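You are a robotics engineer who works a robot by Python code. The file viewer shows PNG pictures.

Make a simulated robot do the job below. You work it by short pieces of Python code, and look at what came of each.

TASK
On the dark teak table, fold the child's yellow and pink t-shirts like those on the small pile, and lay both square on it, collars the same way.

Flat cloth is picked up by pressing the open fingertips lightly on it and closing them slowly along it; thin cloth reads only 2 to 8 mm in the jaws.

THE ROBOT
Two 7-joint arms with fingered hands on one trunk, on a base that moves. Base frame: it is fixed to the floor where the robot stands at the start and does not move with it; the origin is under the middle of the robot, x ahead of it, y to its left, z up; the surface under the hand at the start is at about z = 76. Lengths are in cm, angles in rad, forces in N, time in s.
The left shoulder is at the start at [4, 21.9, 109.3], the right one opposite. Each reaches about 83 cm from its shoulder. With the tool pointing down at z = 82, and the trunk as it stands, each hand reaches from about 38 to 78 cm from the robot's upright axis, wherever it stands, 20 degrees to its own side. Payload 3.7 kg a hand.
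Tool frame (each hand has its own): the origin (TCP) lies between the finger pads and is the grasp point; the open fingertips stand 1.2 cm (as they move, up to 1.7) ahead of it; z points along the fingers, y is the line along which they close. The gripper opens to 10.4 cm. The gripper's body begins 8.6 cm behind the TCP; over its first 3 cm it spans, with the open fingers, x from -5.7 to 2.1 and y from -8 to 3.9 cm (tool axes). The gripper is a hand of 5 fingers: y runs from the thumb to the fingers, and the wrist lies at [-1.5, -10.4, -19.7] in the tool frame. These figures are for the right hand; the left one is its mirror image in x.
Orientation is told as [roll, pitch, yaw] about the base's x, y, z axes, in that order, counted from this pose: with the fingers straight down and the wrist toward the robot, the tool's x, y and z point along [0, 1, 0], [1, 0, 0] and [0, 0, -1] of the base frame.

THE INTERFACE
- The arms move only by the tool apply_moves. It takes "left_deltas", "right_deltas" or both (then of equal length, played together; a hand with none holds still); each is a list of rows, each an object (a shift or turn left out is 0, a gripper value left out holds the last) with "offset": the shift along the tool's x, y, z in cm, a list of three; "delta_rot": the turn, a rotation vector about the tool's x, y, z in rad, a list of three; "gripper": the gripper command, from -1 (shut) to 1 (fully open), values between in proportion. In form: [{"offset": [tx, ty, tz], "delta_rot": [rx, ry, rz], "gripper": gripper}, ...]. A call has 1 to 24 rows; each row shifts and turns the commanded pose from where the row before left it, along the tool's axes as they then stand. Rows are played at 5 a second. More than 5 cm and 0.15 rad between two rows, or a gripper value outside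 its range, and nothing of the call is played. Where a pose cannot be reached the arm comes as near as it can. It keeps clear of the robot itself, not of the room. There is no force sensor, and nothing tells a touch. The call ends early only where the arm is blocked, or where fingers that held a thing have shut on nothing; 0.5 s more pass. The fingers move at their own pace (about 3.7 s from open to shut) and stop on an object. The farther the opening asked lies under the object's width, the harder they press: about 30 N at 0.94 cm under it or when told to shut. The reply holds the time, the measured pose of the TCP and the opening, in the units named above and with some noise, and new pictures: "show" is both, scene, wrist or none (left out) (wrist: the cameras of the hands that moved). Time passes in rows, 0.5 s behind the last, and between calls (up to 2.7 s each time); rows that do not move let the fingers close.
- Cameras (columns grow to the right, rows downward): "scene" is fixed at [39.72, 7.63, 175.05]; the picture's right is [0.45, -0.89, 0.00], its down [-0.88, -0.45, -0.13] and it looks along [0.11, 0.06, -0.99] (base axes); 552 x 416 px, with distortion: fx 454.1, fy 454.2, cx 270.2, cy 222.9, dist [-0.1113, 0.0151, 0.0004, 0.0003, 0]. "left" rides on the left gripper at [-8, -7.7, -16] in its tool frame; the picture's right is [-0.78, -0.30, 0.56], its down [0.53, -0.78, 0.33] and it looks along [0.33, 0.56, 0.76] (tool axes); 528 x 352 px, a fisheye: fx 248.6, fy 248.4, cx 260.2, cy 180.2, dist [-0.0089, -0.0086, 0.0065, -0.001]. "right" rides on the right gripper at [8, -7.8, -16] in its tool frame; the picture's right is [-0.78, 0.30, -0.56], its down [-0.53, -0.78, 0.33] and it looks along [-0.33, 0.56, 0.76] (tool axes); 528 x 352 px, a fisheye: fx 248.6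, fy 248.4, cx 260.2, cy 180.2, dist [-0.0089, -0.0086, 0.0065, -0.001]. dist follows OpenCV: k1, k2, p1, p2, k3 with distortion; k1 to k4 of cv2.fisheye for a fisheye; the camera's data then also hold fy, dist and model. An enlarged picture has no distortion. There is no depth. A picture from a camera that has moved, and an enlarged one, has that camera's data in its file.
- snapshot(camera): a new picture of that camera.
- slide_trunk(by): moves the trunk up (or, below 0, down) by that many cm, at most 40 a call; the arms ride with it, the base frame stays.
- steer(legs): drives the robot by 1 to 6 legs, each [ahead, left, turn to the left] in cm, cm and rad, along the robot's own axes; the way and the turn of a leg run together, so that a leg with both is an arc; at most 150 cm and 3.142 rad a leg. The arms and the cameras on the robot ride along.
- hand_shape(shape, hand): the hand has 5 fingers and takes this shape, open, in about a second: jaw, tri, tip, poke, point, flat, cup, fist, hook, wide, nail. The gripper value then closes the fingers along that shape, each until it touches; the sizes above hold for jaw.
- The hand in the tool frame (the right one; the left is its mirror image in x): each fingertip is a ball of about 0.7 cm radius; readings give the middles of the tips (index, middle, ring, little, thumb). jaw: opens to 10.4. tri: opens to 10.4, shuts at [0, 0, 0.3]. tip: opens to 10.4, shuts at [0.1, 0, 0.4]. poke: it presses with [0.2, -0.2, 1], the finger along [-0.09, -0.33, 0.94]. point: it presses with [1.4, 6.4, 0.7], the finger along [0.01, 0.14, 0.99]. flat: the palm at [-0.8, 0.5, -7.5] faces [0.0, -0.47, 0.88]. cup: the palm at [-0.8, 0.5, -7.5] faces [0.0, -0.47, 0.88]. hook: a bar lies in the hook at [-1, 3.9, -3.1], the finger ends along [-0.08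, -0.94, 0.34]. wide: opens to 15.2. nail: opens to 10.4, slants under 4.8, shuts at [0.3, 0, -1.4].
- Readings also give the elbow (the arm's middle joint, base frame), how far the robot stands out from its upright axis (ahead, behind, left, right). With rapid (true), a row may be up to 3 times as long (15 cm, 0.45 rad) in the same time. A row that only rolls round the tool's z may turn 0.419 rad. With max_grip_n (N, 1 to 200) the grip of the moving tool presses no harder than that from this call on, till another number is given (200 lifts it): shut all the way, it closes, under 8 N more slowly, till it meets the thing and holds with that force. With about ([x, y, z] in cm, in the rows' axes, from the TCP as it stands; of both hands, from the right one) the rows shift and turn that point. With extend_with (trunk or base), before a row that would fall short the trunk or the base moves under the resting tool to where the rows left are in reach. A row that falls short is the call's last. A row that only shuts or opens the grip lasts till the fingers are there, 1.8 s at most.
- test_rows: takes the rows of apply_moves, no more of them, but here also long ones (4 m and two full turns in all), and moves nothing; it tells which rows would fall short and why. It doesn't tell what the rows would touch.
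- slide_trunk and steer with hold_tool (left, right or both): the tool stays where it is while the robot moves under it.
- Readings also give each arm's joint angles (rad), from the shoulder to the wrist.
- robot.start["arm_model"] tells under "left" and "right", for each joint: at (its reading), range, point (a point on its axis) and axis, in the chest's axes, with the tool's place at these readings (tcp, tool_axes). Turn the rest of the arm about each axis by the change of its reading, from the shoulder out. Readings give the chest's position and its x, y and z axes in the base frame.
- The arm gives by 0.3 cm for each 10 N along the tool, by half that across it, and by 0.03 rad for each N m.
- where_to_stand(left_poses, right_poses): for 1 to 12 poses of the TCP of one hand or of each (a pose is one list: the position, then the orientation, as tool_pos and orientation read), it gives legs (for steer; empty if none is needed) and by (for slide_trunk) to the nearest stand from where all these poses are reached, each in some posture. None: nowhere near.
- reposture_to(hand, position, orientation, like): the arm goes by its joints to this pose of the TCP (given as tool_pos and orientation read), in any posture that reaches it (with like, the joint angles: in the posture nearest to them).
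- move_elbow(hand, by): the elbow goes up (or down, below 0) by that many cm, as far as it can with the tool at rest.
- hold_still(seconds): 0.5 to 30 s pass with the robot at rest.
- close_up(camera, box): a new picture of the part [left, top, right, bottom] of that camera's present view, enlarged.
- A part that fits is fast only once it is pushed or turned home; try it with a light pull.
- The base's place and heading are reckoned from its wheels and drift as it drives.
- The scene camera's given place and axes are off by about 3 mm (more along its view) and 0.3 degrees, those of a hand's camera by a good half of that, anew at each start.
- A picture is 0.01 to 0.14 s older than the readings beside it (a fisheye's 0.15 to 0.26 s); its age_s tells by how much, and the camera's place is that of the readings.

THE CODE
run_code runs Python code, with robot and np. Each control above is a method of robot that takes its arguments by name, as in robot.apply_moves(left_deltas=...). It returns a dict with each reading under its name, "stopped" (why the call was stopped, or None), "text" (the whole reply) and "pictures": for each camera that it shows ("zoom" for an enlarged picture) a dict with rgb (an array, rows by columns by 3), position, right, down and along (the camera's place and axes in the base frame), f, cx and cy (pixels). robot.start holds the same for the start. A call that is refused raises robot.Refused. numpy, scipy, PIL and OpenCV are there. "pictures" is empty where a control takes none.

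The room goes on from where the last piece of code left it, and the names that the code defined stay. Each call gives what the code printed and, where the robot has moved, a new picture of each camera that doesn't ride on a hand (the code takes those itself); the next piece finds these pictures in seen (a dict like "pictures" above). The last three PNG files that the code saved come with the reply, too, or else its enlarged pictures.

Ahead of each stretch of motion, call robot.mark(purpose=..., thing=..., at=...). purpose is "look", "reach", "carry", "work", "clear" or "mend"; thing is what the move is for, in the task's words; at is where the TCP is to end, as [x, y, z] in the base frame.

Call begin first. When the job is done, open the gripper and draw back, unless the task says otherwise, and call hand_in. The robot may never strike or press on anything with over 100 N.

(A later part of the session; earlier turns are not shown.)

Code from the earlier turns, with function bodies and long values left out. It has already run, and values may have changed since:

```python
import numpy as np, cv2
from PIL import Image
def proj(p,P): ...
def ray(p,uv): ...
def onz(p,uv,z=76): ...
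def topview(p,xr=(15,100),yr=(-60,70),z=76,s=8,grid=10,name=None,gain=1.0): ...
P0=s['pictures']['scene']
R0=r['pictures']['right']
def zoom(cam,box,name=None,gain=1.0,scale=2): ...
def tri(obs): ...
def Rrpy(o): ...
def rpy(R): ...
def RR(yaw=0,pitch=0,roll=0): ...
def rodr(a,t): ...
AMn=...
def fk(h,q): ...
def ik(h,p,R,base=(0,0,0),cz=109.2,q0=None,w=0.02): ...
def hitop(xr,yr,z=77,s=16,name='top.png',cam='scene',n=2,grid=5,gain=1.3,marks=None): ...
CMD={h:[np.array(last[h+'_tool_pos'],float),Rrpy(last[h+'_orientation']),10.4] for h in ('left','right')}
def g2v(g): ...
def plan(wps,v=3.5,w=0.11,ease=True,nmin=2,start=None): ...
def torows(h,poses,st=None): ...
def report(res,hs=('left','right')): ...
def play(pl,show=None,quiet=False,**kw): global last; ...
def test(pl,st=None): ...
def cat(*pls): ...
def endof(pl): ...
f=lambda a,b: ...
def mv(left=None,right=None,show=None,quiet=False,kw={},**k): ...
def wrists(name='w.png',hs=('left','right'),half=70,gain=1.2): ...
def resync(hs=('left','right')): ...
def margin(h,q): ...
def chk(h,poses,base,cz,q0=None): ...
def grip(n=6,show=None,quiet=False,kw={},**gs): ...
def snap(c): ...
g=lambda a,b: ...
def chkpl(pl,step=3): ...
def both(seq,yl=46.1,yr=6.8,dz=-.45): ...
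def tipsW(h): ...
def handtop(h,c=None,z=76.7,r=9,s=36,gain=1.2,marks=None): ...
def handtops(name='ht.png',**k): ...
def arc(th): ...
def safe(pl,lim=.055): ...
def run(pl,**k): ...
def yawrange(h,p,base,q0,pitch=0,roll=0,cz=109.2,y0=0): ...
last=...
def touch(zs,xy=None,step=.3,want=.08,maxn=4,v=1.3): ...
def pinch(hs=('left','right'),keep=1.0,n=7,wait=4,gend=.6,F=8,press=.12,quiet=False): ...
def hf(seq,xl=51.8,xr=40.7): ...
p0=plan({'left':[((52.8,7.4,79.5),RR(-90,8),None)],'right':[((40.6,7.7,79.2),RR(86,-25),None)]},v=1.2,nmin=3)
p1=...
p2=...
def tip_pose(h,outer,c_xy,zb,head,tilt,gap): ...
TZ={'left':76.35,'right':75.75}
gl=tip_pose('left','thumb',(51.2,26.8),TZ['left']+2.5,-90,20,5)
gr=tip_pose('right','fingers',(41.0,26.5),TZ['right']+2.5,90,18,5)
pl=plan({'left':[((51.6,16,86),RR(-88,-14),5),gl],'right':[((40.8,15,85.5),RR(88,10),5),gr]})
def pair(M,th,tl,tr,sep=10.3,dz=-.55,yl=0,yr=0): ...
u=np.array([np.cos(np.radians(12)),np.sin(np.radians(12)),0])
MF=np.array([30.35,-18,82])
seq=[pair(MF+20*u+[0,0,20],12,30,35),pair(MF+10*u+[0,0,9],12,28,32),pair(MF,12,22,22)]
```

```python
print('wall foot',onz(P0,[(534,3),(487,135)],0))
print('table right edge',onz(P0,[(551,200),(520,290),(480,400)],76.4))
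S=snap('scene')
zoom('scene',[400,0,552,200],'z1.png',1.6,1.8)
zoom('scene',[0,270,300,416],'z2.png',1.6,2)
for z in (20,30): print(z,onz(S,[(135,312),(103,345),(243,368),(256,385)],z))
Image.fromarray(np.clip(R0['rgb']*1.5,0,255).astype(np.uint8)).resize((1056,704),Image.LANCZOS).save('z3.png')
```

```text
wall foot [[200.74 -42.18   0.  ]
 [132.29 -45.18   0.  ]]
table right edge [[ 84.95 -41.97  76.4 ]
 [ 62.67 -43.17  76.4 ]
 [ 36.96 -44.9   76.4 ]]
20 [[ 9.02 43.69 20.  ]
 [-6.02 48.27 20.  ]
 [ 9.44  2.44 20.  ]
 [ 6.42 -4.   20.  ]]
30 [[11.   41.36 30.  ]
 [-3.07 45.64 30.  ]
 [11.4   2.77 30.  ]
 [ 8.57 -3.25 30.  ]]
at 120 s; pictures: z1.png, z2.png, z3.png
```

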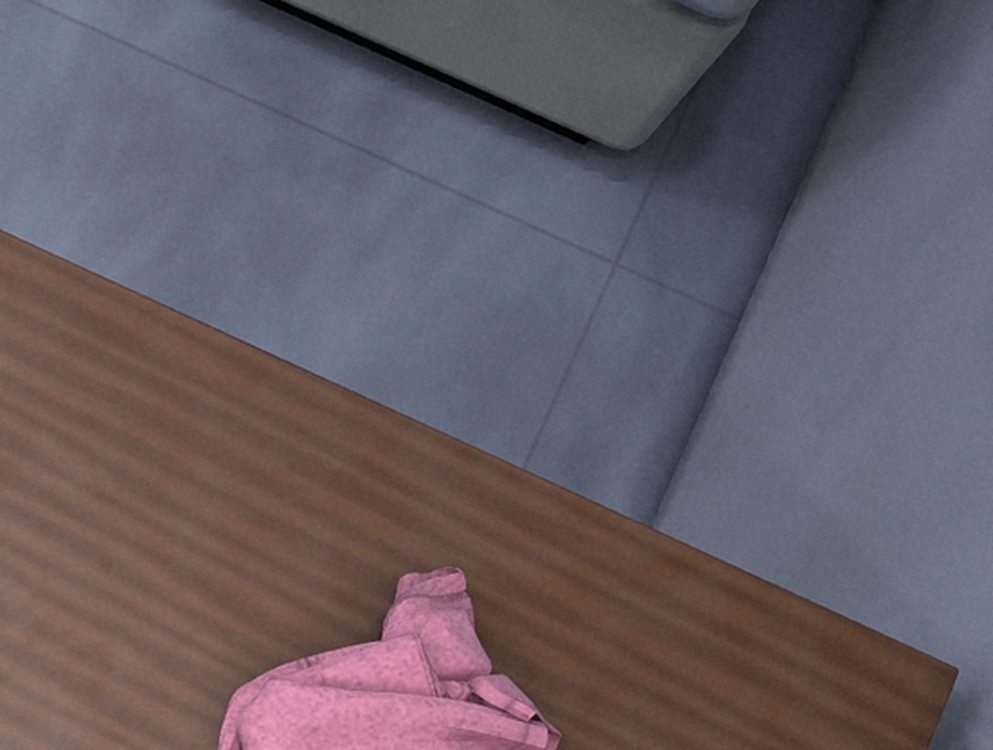

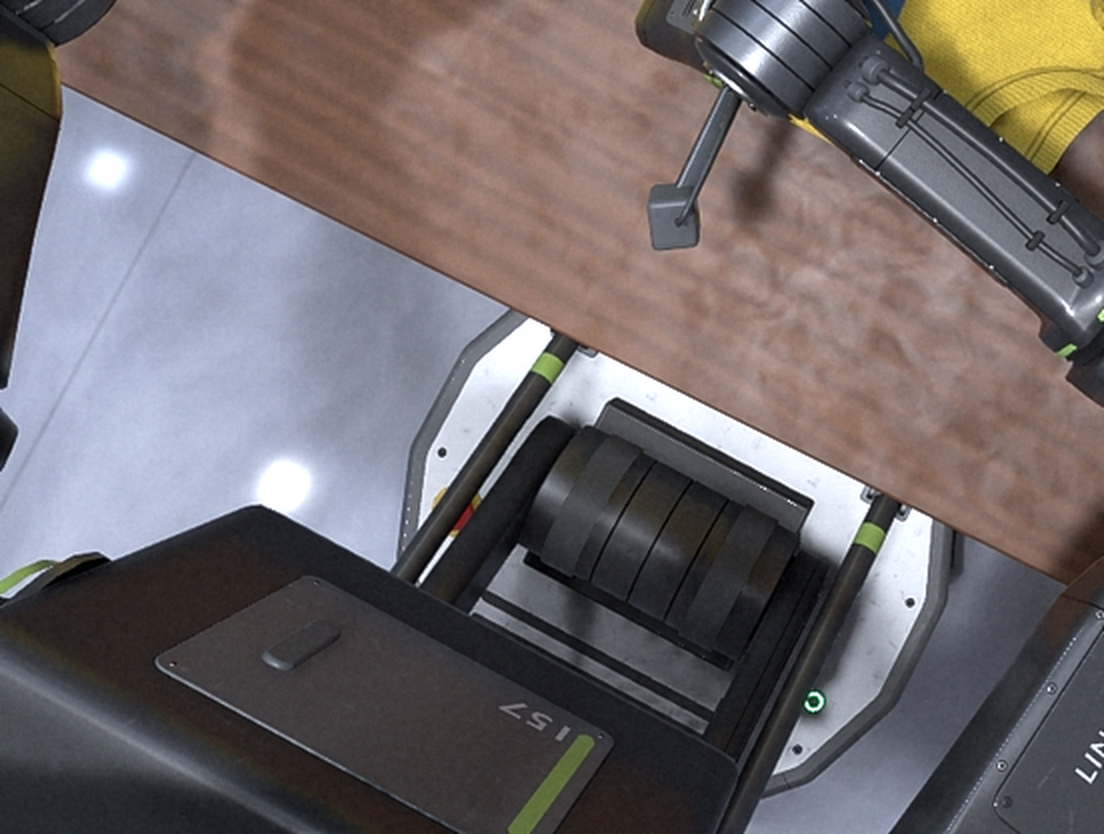

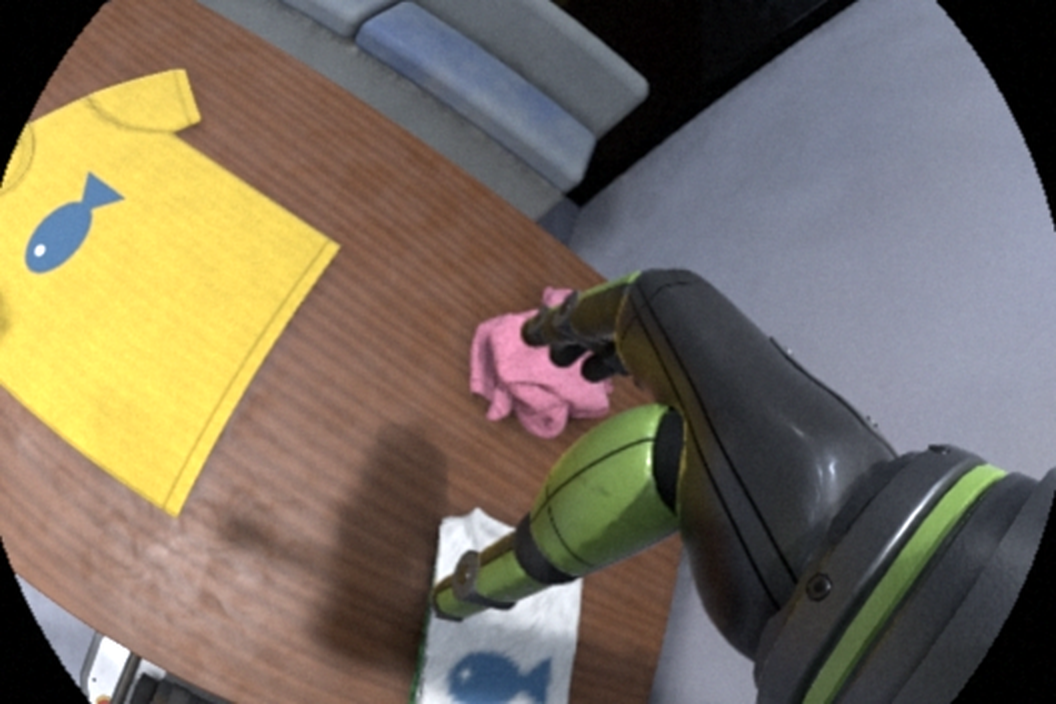

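```python
import itertools,time
def fkJ(h,q):
    m=AMn[h]; R=np.eye(3); t=np.zeros(3); pts=[]; axs=[]
    for i in range(7):
        pts.append(R@m['pt'][i]+t); axs.append(R@m['ax'][i])
        Ri=rodr(m['ax'][i],q[i]-m['at'][i]); t=R@(m['pt'][i]-Ri@m['pt'][i])+t; R=R@Ri
    return R@m['tcp']+t,R@m['R'],np.array(pts),np.array(axs)
def ik2(h,p,R,base,cz,q0,it=60):
    m=AMn[h]; Rb=rodr([0,0,1],np.radians(base[2])); c=np.array([base[0],base[1],cz])
    pc=Rb.T@(np.array(p)-c); Rc=Rb.T@R; q=np.array(q0,float); lo,hi=m['rg'][:,0],m['rg'][:,1]
    for k in range(it):
        a,b,pts,axs=fkJ(h,q); E=Rc@b.T
        e=np.r_[pc-a,20*cv2.Rodrigues(E)[0].ravel()]
        J=np.vstack([np.cross(axs,a-pts).T,20*axs.T])
        v=np.maximum(0,lo+.35-q)-np.maximum(0,q-hi+.35); Wd=np.diag((v!=0)*1.0)
        A=np.vstack([J,Wd*.6,np.eye(7)*.8]); bb=np.r_[e,v*.6,np.zeros(7)]
        dq=np.linalg.lstsq(A,bb,rcond=None)[0]; n=np.abs(dq).max()
        q=np.clip(q+dq*min(1,.3/max(n,1e-9)),lo+.02,hi-.02)
        if n<2e-3: break
    a,b,pts,_=fkJ(h,q); e=np.linalg.norm(np.r_[pc-a,20*cv2.Rodrigues(Rc@b.T)[0].ravel()])
    return q,e,pts@Rb.T+c,pts
def worst_elbow_y(pts):
    s,el,w=pts[1],pts[3],pts[5]; d=(w-s)/np.linalg.norm(w-s); c=s+d*((el-s)@d); rho=np.linalg.norm(el-c)
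    return c[1]-rho*np.sqrt(1-d[1]**2)
t0=time.time(); res=[]
for yr in (0,-35):
  seq=[pair(MF+20*u+[0,0,20],12,30,35,yr=yr),pair(MF+10*u+[0,0,9],12,25,30,yr=yr),pair(MF,12,18,20,yr=yr)]
  for cz,bx,by,hd in itertools.product((109,118),(-12,-6,0),(0,6,12,18),(0,-15,-30,-45)):
    mm=9; we=99; wc=99; em=0; ey=99
    for k,h in enumerate(('left','right')):
        q=np.array([1.2,0.3,-1.2,1.5,0.8,-1.2,0.8]) if h=='left' else np.array([1.5,.5,-1.5,1.5,1.8,-1.5,-1.8])
        for s_ in seq:
            q,e,pts,pc=ik2(h,s_[k][0],s_[k][1],(bx,by,hd),cz,q); mm=min(mm,margin(h,q)[0]); em=max(em,e)
            if h=='right': we=min(we,worst_elbow_y(pts)); ey=min(ey,pts[3][1])
            else: wc=min(wc,pc[5][0])
    if em<.3: res.append((round(mm,2),yr,cz,bx,by,hd,round(we),round(ey),round(wc)))
print(time.time()-t0)
for r_ in sorted([r_ for r_ in res if r_[6]>-41],reverse=True)[:30]: print(r_)
```

```text
7.9264678955078125
(np.float64(0.07), 0, 118, 0, 6, -30, -39, -39, 22)
(np.float64(0.07), -35, 118, 0, 6, -30, -39, -39, 22)
(np.float64(0.05), -35, 109, 0, 6, -30, -40, -39, 22)
(np.float64(0.04), 0, 118, -6, 6, -15, -40, -40, 24)
(np.float64(0.04), -35, 118, -6, 6, -15, -40, -40, 24)
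(np.float64(0.03), 0, 118, -12, 6, 0, -39, -39, 25)
(np.float64(0.03), 0, 109, 0, 6, -30, -40, -40, 22)
(np.float64(0.03), -35, 118, -12, 6, 0, -40, -40, 25)
at 120 s; pictures: none, as the robot has not moved
```

```python
t0=time.time(); resL={};resR={}
bases=list(itertools.product((112,122),(-14,-8,-2),(-6,0,6,12),(15,0,-15,-30)))
def ev(h,k,seq,b):
    cz,bx,by,hd=b; mm=(9,0,0); we=99; wc=99; em=0; ey=99; ez=999
    q=np.array([1.2,0.3,-1.2,1.5,0.8,-1.2,0.8]) if h=='left' else np.array([1.5,.5,-1.5,1.5,1.8,-1.5,-1.8])
    for i,s_ in enumerate(seq):
        q,e,pts,pc=ik2(h,s_[k][0],s_[k][1],(bx,by,hd),cz,q); m=margin(h,q); em=max(em,e)
        if m[0]<mm[0]: mm=(round(float(m[0]),2),m[1],i)
        we=min(we,worst_elbow_y(pts)); ey=min(ey,pts[3][1]); wc=min(wc,pc[5][0]); ez=min(ez,pts[3][2])
    return (mm if em<.3 else (-1,0,0)),round(we),round(ey),round(wc),round(ez)
for b in bases:
    for yl in (0,-20,-40):
        resL[b,yl]=ev('left',0,[pair(MF+19*u+[0,0,19.5],12,30,35,yl=yl),pair(MF+10*u+[0,0,9],12,22,30,yl=yl),pair(MF,12,15,20,yl=yl)],b)
    for yr,tt in ((0,1),(-35,1),(-90,0),(-135,-.6)):
        resR[b,yr]=ev('right',1,[pair(MF+19*u+[0,0,19.5],12,30,35*tt,yr=yr),pair(MF+10*u+[0,0,9],12,22,30*tt,yr=yr),pair(MF,12,15,20*tt,yr=yr)],b)
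print(time.time()-t0)
for yl in (0,-20,-40):
  for yr in (0,-35,-90,-135):
    L_=[(min(resL[b,yl][0][0],resR[b,yr][0][0]),b,resL[b,yl],resR[b,yr]) for b in bases if resR[b,yr][1]>=-39]
    L_.sort(reverse=True); print(yl,yr); [print('   ',a) for a in L_[:2]]
```

```text
9.041865110397339
0 0
    (0.06, (122, -2, 6, -30), ((0.13, 6, 2), -9, 1, 24, 114), ((0.06, 7, 0), -37, -37, 45, 113))
    (0.06, (122, -8, 6, -15), ((0.06, 6, 1), -6, 14, 27, 95), ((0.08, 7, 0), -38, -38, 48, 114))
0 -35
    (0.14, (112, -2, 6, -30), ((0.14, 7, 2), -7, -1, 24, 115), ((0.24, 2, 0), -39, -39, 46, 111))
    (0.13, (122, -2, 6, -30), ((0.13, 6, 2), -9, 1, 24, 114), ((0.29, 2, 0), -37, -37, 46, 113))
0 -90
    (-1, (122, -2, 12, -15), ((-1, 0, 0), 0, 12, 23, 103), ((0.29, 6, 0), -38, -38, 47, 115))
    (-1, (122, -2, 12, -30), ((0.06, 2, 2), -3, 4, 27, 114), ((-1, 0, 0), -34, -34, 55, 112))
0 -135
    (0.06, (122, -2, 12, -30), ((0.06, 2, 2), -3, 4, 27, 114), ((0.67, 5, 0), -38, -37, 47, 108))
    (0.04, (122, -8, 12, -15), ((0.04, 2, 2), 0, 13, 28, 105), ((0.64, 5, 0), -39, -39, 44, 110))
-20 0
    (0.16, (122, -2, 12, -15), ((0.18, 2, 2), 0, 19, 21, 96), ((0.16, 7, 0), -37, -37, 43, 115))
    (0.08, (122, -8, 6, -15), ((0.28, 6, 2), -6, 19, 26, 99), ((0.08, 7, 0), -38, -38, 48, 114))
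-20 -35
    (0.28, (122, -8, 6, -15), ((0.28, 6, 2), -6, 19, 26, 99), ((0.4, 6, 0), -38, -38, 49, 113))
    (0.23, (122, -8, 12, -15), ((0.23, 2, 2), 0, 19, 27, 101), ((0.4, 6, 0), -34, -34, 50, 114))
-20 -90
    (0.18, (122, -2, 12, -15), ((0.18, 2, 2), 0, 19, 21, 96), ((0.29, 6, 0), -38, -38, 47, 115))
    (-1, (122, -2, 12, -30), ((0.08, 6, 0), -3, 19, 25, 92), ((-1, 0, 0), -34, -34, 55, 112))
-20 -135
    (0.23, (122, -8, 12, -15), ((0.23, 2, 2), 0, 19, 27, 101), ((0.64, 5, 0), -39, -39, 44, 110))
    (0.08, (122, -2, 12, -30), ((0.08, 6, 0), -3, 19, 25, 92), ((0.67, 5, 0), -38, -37, 47, 108))
-40 0
    (0.17, (122, -2, 12, 0), ((0.17, 2, 2), 2, 25, 19, 97), ((0.3, 7, 0), -39, -39, 36, 117))
    (0.16, (122, -2, 12, -15), ((0.35, 2, 2), 0, 23, 22, 99), ((0.16, 7, 0), -37, -37, 43, 115))
-40 -35
    (0.4, (122, -8, 12, -15), ((0.4, 2, 2), 0, 24, 28, 100), ((0.4, 6, 0), -34, -34, 50, 114))
    (0.4, (122, -8, 6, -15), ((0.58, 2, 2), -6, 24, 26, 99), ((0.4, 6, 0), -38, -38, 49, 113))
-40 -90
    (0.29, (122, -2, 12, -15), ((0.35, 2, 2), 0, 23, 22, 99), ((0.29, 6, 0), -38, -38, 47, 115))
    (0.18, (122, -8, 12, 0), ((0.18, 2, 2), 2, 25, 25, 100), ((0.27, 6, 0), -38, -38, 43, 116))
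-40 -135
    (0.4, (122, -8, 12, -15), ((0.4, 2, 2), 0, 24, 28, 100), ((0.64, 5, 0), -39, -39, 44, 110))
    (0.33, (122, -2, 12, -30), ((0.33, 6, 2), -3, 21, 24, 98), ((0.67, 5, 0), -38, -37, 47, 108))
at 120 s; pictures: none, as the robot has not moved
```

```python
gl=tip_pose('left','thumb',(52.8,26.7),TZ['left']+.05,-110,20,5); gr=tip_pose('right','fingers',(42.7,27.0),TZ['right']+.15,70,18,5)
pl=plan({'left':[(gl[0]+[0,0,1.6],gl[1],5),gl],'right':[(gr[0]+[0,0,1.6],gr[1],5),gr]},v=1.2)
run(pl); print(tipsW('left'),tipsW('right'))
wrists(half=60,gain=1.7)
```

```text
left margin 0.58 j6 row 3 emax 0.00 elbow zmin 97 end elbow [32.07 50.44 96.98]
  right margin 0.64 j2 row 2 emax 0.00 elbow zmin 100 end elbow [33.95 -8.15 99.63]
  6 rows: ['every row is in reach']
left pos [51.85 23.71 78.49] err [ 0.06 -0.23  0.05] rpy [   0.   -20.3 -109.9] aerr 0.005 gap 4.94 q [ 1.13  0.35 -1.16  0.89  2.09 -1.42 -1.57]
right pos [41.66 24.16 77.96] err [-0.04 -0.09 -0.04] rpy [ 0.2 18.  70.1] aerr 0.003 gap 4.86 q [ 1.26  0.25 -1.49  1.64  1.23 -1.27  0.15]
t 121.4 stopped None chest [0.39, 19.64, 109.15] base [0.24, 19.46, -0.003]
[[50.16 20.99 79.15]
 [51.79 20.42 79.28]
 [53.47 19.97 79.45]
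 [54.84 19.56 80.87]
 [52.9  26.57 77.01]] [[42.07 27.13 76.63]
 [43.62 26.54 76.54]
 [45.33 26.08 76.87]
 [46.95 26.04 78.  ]
 [40.65 21.13 78.7 ]]
at 121 s; pictures: scene, w.png
```

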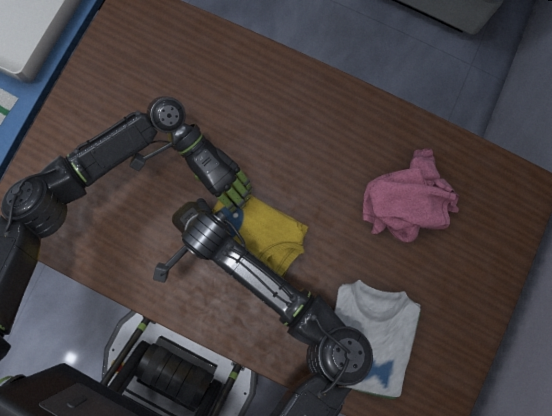

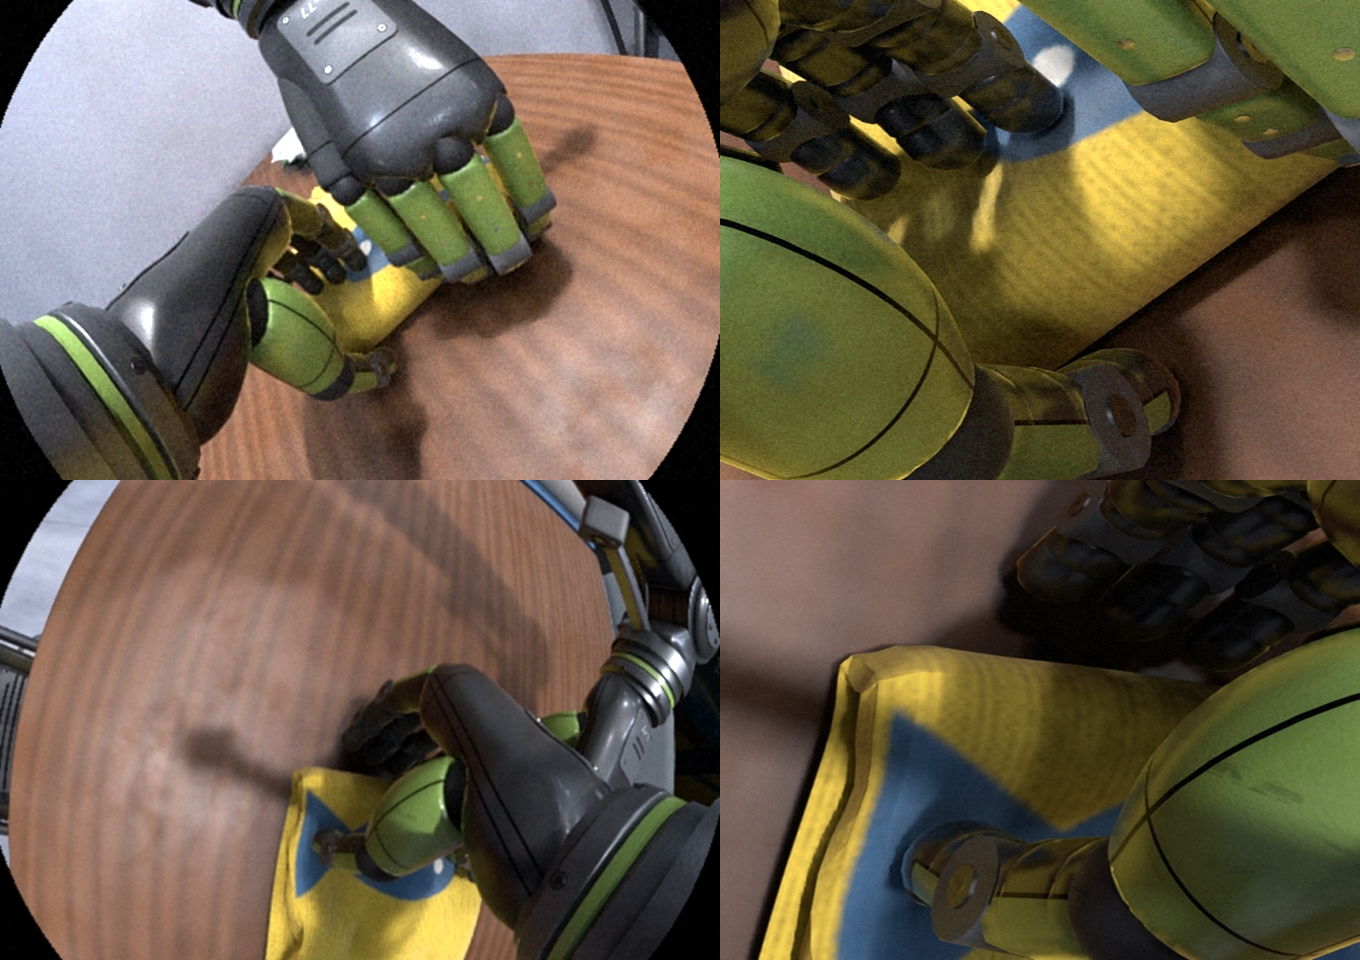

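```python
def scoop_pose(h,outer,inner_xy,zb,head,tilt,gap):
    p,R,g=tip_pose(h,outer,(0,0),zb,head,tilt,gap)
    ti=np.array([0,gap/2+.72,.43]) if outer=='thumb' else np.array([0,-(gap/2+.72),.25])
    w=p+R@ti; p=p+np.array([inner_xy[0]-w[0],inner_xy[1]-w[1],0]); return (p,R,g)
def inner_of(h,outer):
    p,R,gap=CMD[h]; ti=np.array([0,gap/2+.72,.43]) if outer=='thumb' else np.array([0,-(gap/2+.72),.25]); return (p+R@ti)[:2]
iL,iR=inner_of('left','thumb'),inner_of('right','fingers')
pl={'left':[],'right':[]}
for k in np.linspace(0,1,6)[1:]:
    g=5-2.6*k
    pl['left'].append(scoop_pose('left','thumb',iL,TZ['left']+.05,-110,20+6*k,g))
    pl['right'].append(scoop_pose('right','fingers',iR,TZ['right']+.1,70,18+6*k,g))
play(pl,max_grip_n=10); print(tipsW('left'),tipsW('right'))
wrists(half=55,gain=1.8)
```

```text
left pos [51.41 22.62 78.24] err [ 0.05 -0.13  0.07] rpy [   0.1  -26.2 -110. ] aerr 0.004 gap 2.51 q [ 1.08  0.32 -1.11  0.83  2.15 -1.45 -1.63]
right pos [41.26 22.98 77.71] err [ 0.   -0.06 -0.01] rpy [ 0. 24. 70.] aerr 0.001 gap 2.55 q [ 1.29  0.22 -1.51  1.6   1.26 -1.35  0.15]
t 122.8 stopped None chest [0.38, 19.66, 109.14] base [0.24, 19.46, -0.003]
[[50.24 21.21 78.71]
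 [51.71 20.27 78.9 ]
 [53.49 20.09 79.01]
 [55.03 19.98 80.25]
 [51.94 24.05 77.35]] [[41.19 24.5  76.77]
 [42.88 24.16 76.68]
 [44.4  23.49 77.04]
 [46.05 23.6  78.04]
 [40.86 22.14 78.08]]
at 123 s; pictures: scene, w.png
```

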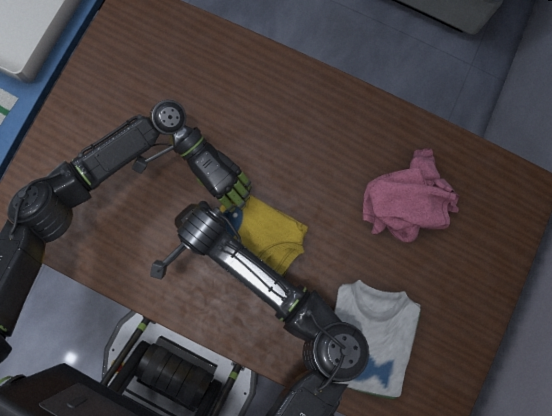

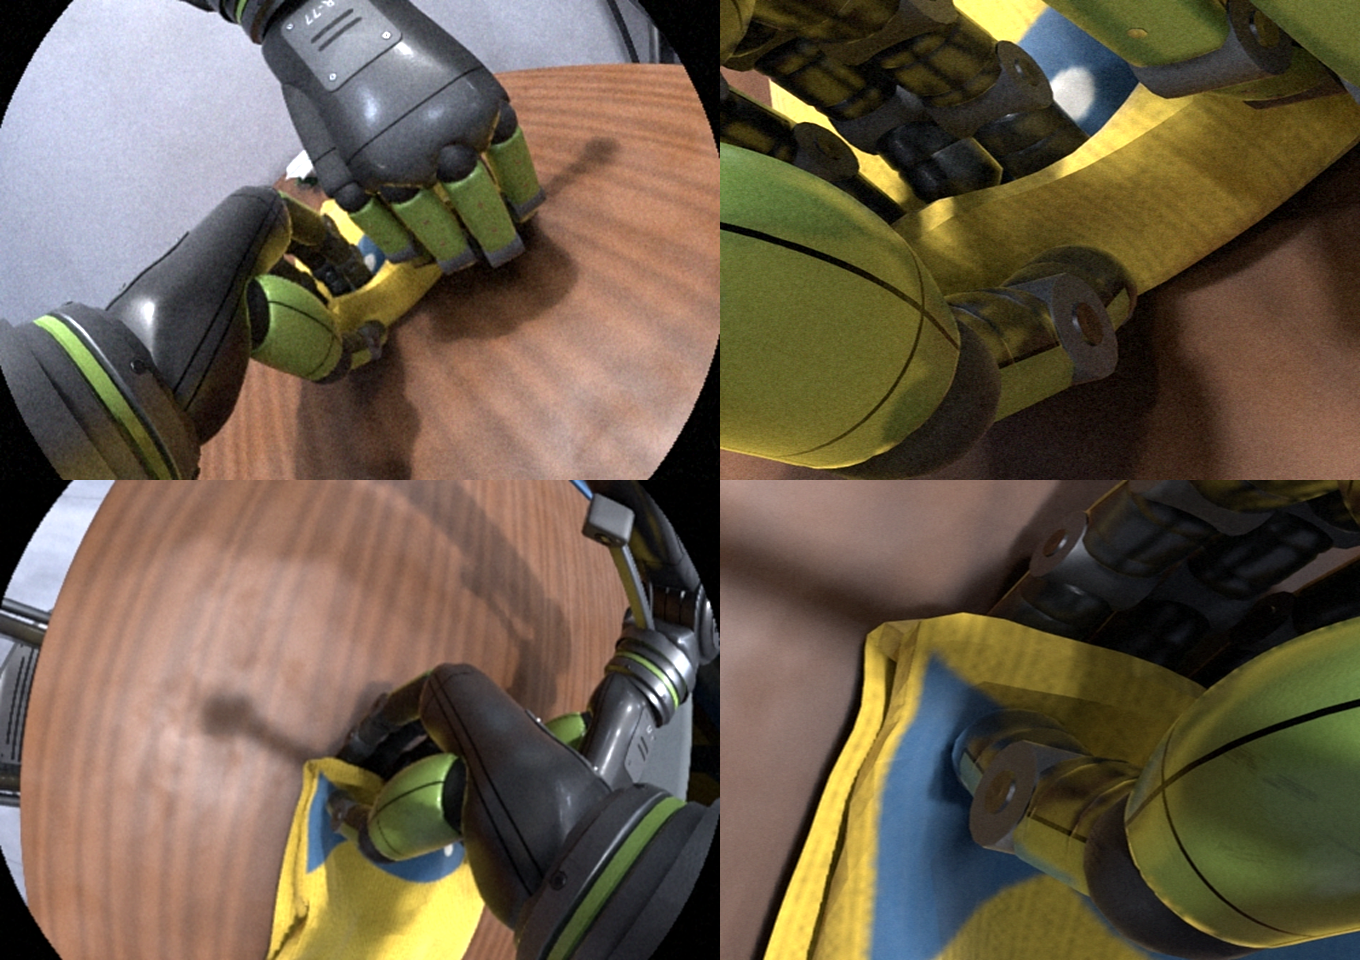

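```python
pl={'left':[],'right':[]}
for k in np.linspace(0,1,5)[1:]:
    g=2.4-1.5*k
    a=scoop_pose('left','thumb',iL,TZ['left']+.05,-110,26+4*k,g); b=scoop_pose('right','fingers',iR+np.array([0,.2*k]),TZ['right']+.1,70,24+5*k,g)
    pl['left'].append((a[0],a[1],2.4*(1-k))); pl['right'].append((b[0],b[1],2.4*(1-k)))
for h in pl: pl[h]+=[pl[h][-1]]*3
play(pl,max_grip_n=9); print(last['left_fingertips'],last['right_fingertips'])
wrists(half=55,gain=1.8)
```

```text
left pos [51.19 21.95 77.98] err [ 0.06 -0.16  0.08] rpy [   0.1  -30.1 -110. ] aerr 0.003 gap 1.39 q [ 1.06  0.29 -1.08  0.77  2.18 -1.47 -1.68]
right pos [41.   22.57 77.55] err [-0.02 -0.    0.06] rpy [-0.1 28.8 70.1] aerr 0.006 gap 1.65 q [ 1.3   0.18 -1.53  1.55  1.28 -1.42  0.15]
t 124.8 stopped None chest [0.37, 19.66, 109.15] base [0.24, 19.46, -0.003]
[[-0.61, 1.19, 0.45], [1.09, 1.47, 0.33], [2.83, 1.15, 0.06], [4.26, 1.2, -1.16], [-0.15, -0.72, 0.03]] [[0.61, 1.36, 0.3], [-1.05, 1.29, 0.29], [-2.74, 1.06, 0.08], [-4.23, 1.29, -1.24], [-0.03, -0.78, 0.08]]
at 125 s; pictures: scene, w.png
```

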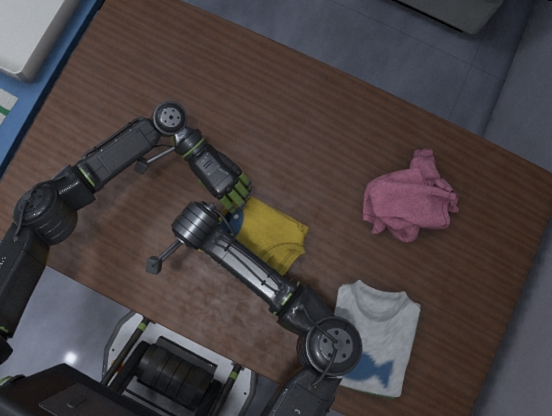

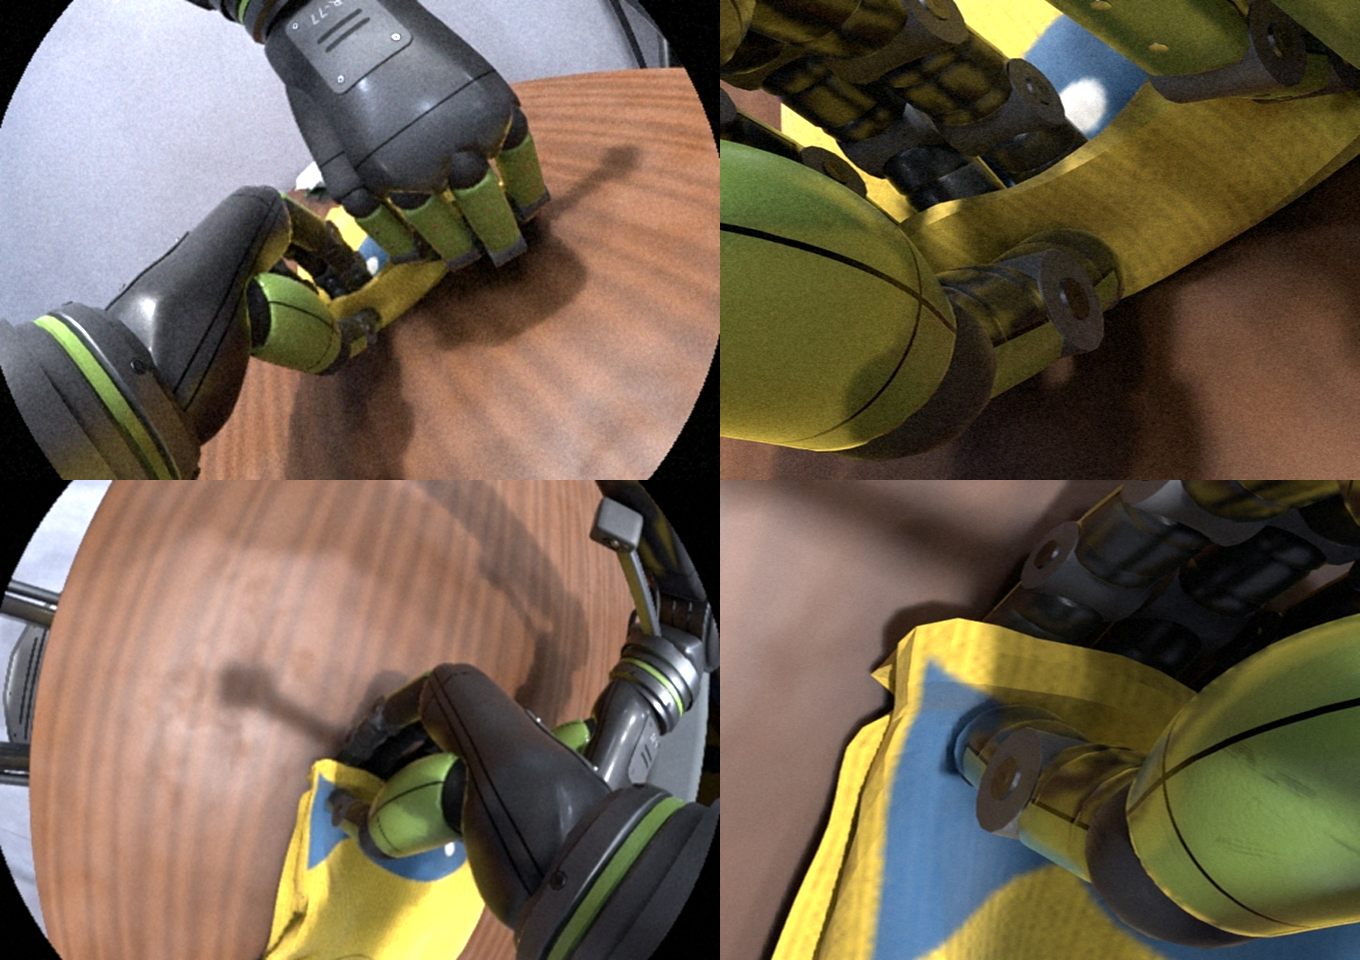

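```python
robot.mark(purpose='carry',thing='yellow t-shirt',at=[30,-13,82])
pL,RL,_=CMD['left']; pR,RRr,_=CMD['right']
pl=plan({'left':[(pL+[0,-.6,3],RL,None),(pL+[0.1,-6,12.5],RR(-110,-28),None)],'right':[(pR+[0,-.6,3],RRr,None),(pR+[-.1,-6,12.5],RR(70,28),None)]},v=2.2)
run(pl)
wrists(half=80,gain=1.5)
```

```text
left margin 0.53 j6 row 0 emax 0.00 elbow zmin 95 end elbow [33.9  47.97 99.98]
  right margin 0.40 j6 row 7 emax 0.00 elbow zmin 101 end elbow [ 34.53 -11.68 106.94]
  8 rows: ['every row is in reach']
left pos [51.26 15.9  90.42] err [ 0.03 -0.21  0.02] rpy [   0.1  -28.3 -110. ] aerr 0.006 gap 0.84 q [ 1.25  0.27 -1.11  0.99  2.21 -1.38 -1.35]
right pos [40.82 16.47 89.91] err [-0.1  -0.1  -0.08] rpy [ 0.2 27.9 70.1] aerr 0.003 gap 1.65 q [ 1.49  0.37 -1.37  1.75  1.5  -1.59  0.14]
t 127.6 stopped None chest [0.39, 19.6, 109.25] base [0.24, 19.46, -0.003]
at 128 s; pictures: scene, w.png
```

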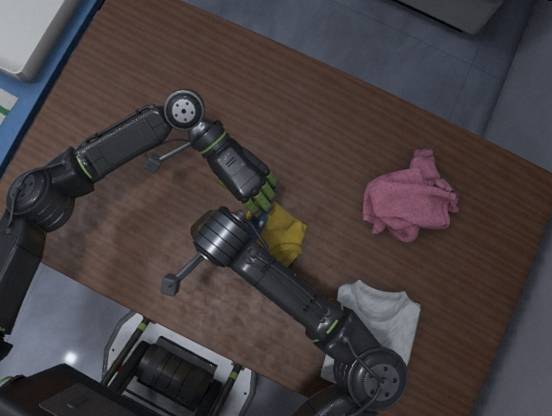

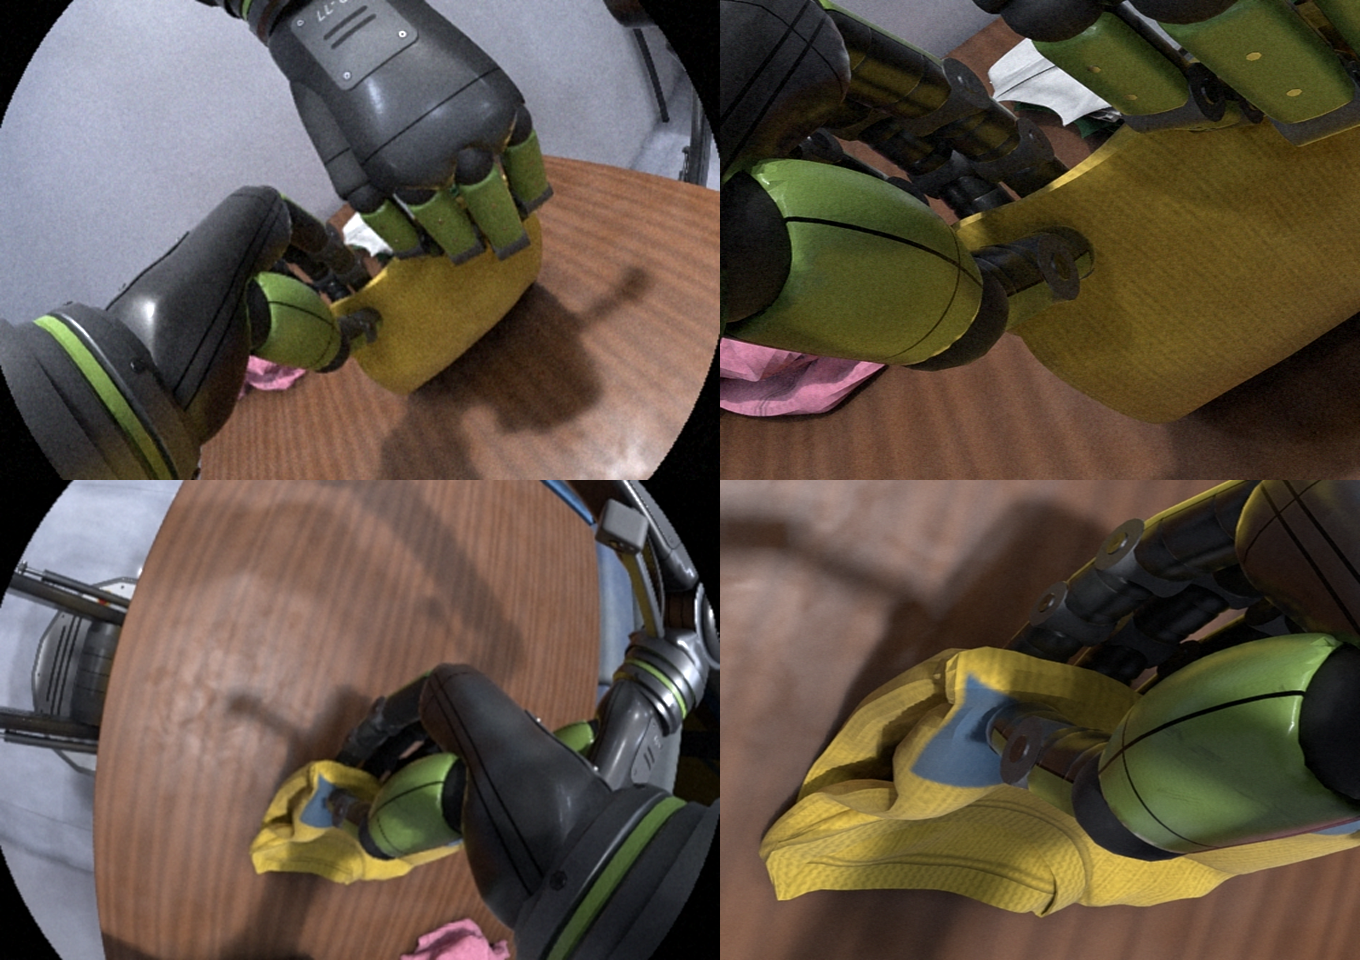

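```python
def ride(fn,**k):
    """a trunk or base move with the arms riding along"""
    global last
    last=fn(**k); resync(); report(last); print('stands out',last['stands out'],'elbows',last['left_elbow'],last['right_elbow'])
    if last['stopped']: print(last['text']); raise RuntimeError('stopped')
ride(robot.slide_trunk,by=12)
wrists('w0.png',half=80,gain=1.5)
ride(robot.steer,legs=[[-7,-11,-0.26]])
wrists(half=80,gain=1.5)
```

```text
left pos [ 51.35  15.91 102.39] err [0. 0. 0.] rpy [   0.   -28.3 -110. ] aerr 0.000 gap 0.84 q [ 1.25  0.27 -1.11  0.99  2.21 -1.38 -1.35]
right pos [ 40.91  16.48 101.94] err [0. 0. 0.] rpy [ 0.2 27.9 70.1] aerr 0.000 gap 1.63 q [ 1.49  0.37 -1.37  1.75  1.5  -1.6   0.15]
t 129.7 stopped None chest [0.5, 19.57, 121.16] base [0.24, 19.46, -0.003]
stands out [64.0, 31.0, 36.0, 38.0] elbows [33.9, 48.29, 112.38] [34.32, -11.9, 119.2]
left pos [ 40.21  -7.19 102.43] err [0. 0. 0.] rpy [  -0.1  -27.9 -124.9] aerr 0.000 gap 0.82 q [ 1.25  0.27 -1.11  0.99  2.21 -1.38 -1.34]
right pos [ 30.3   -3.97 101.99] err [0. 0. 0.] rpy [ 0.2 27.8 55.1] aerr 0.000 gap 1.63 q [ 1.49  0.37 -1.37  1.75  1.5  -1.6   0.15]
t 133.9 stopped None chest [-7.94, 9.52, 121.14] base [-8.61, 9.51, -0.264]
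stands out [64.0, 31.0, 36.0, 38.0] elbows [31.79, 28.6, 112.41] [16.6, -29.59, 119.19]
at 136 s; pictures: scene, w0.png, w.png
```

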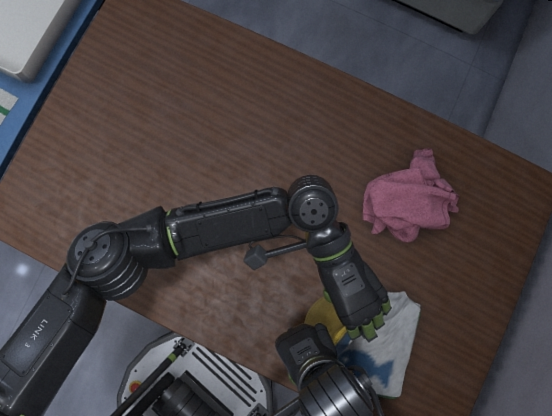

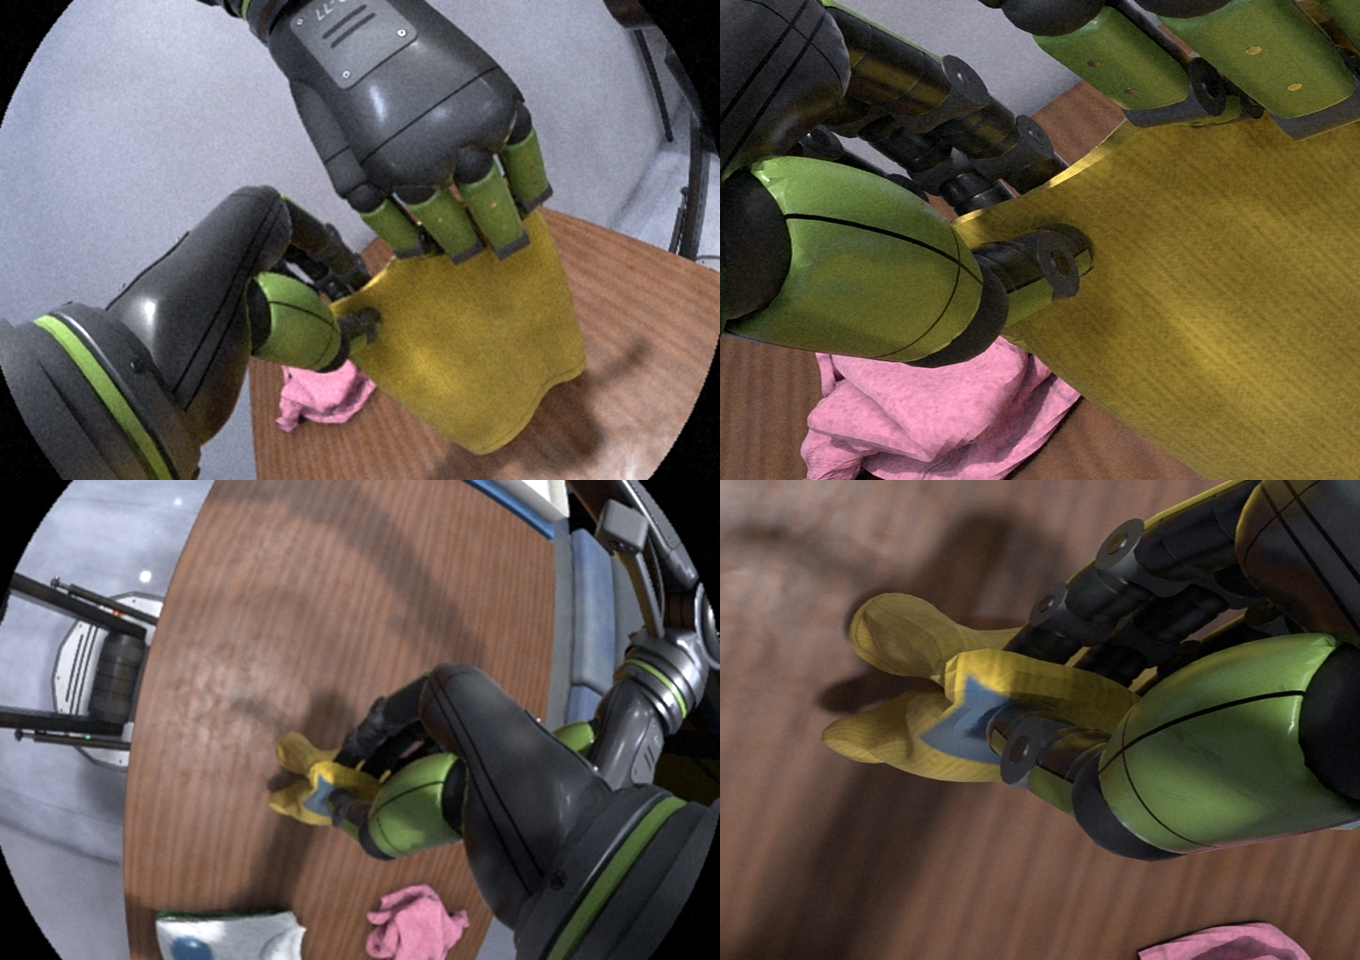

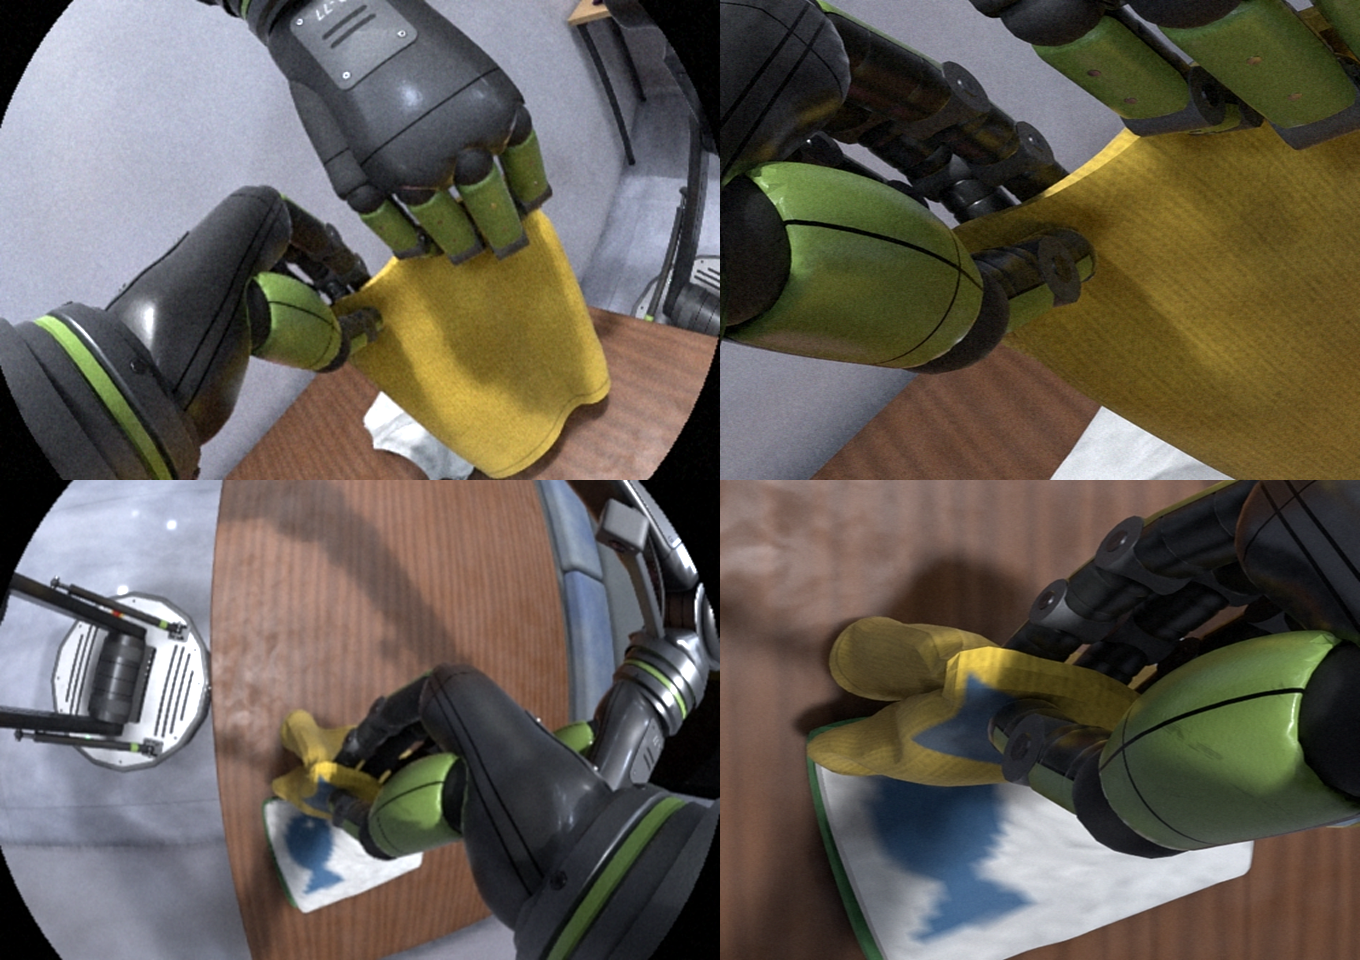

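```python
hitop((17,52),(-47,-5),79.4,22,'top.png',cam='right',n=2,gain=1.0);
hitop((35,70),(-35,0),79.9,24,'top2.png',cam='left',n=2,gain=1.0);
S0={h:(CMD[h][0].copy(),CMD[h][1].copy()) for h in CMD}; M0=(S0['left'][0]+S0['right'][0])/2
def rigid(M,dth,dt=0,dy=0):
    Rz=rodr([0,0,1],np.radians(dth)); o={}
    for h in S0:
        p,R=S0[h]; R2=Rz@R
        R2=rodr([0,0,1],np.radians(dy))@R2@rodr([1,0,0],np.radians(dt)*(1 if h=='left' else -1))
        o[h]=(np.array(M)+Rz@(p-M0),R2,None)
    return o
def seqplan(seq,**k): return plan({h:[s_[h] for s_ in seq] for h in ('left','right')},**k)
a=rigid(M0,117,10); print([np.degrees(rpy(a[h][1])) for h in a])
```

```text
[array([ -0.11, -17.9 ,  -7.93]), array([  0.16,  17.85, 172.09])]
at 138 s; pictures: top.png, top2.png
```

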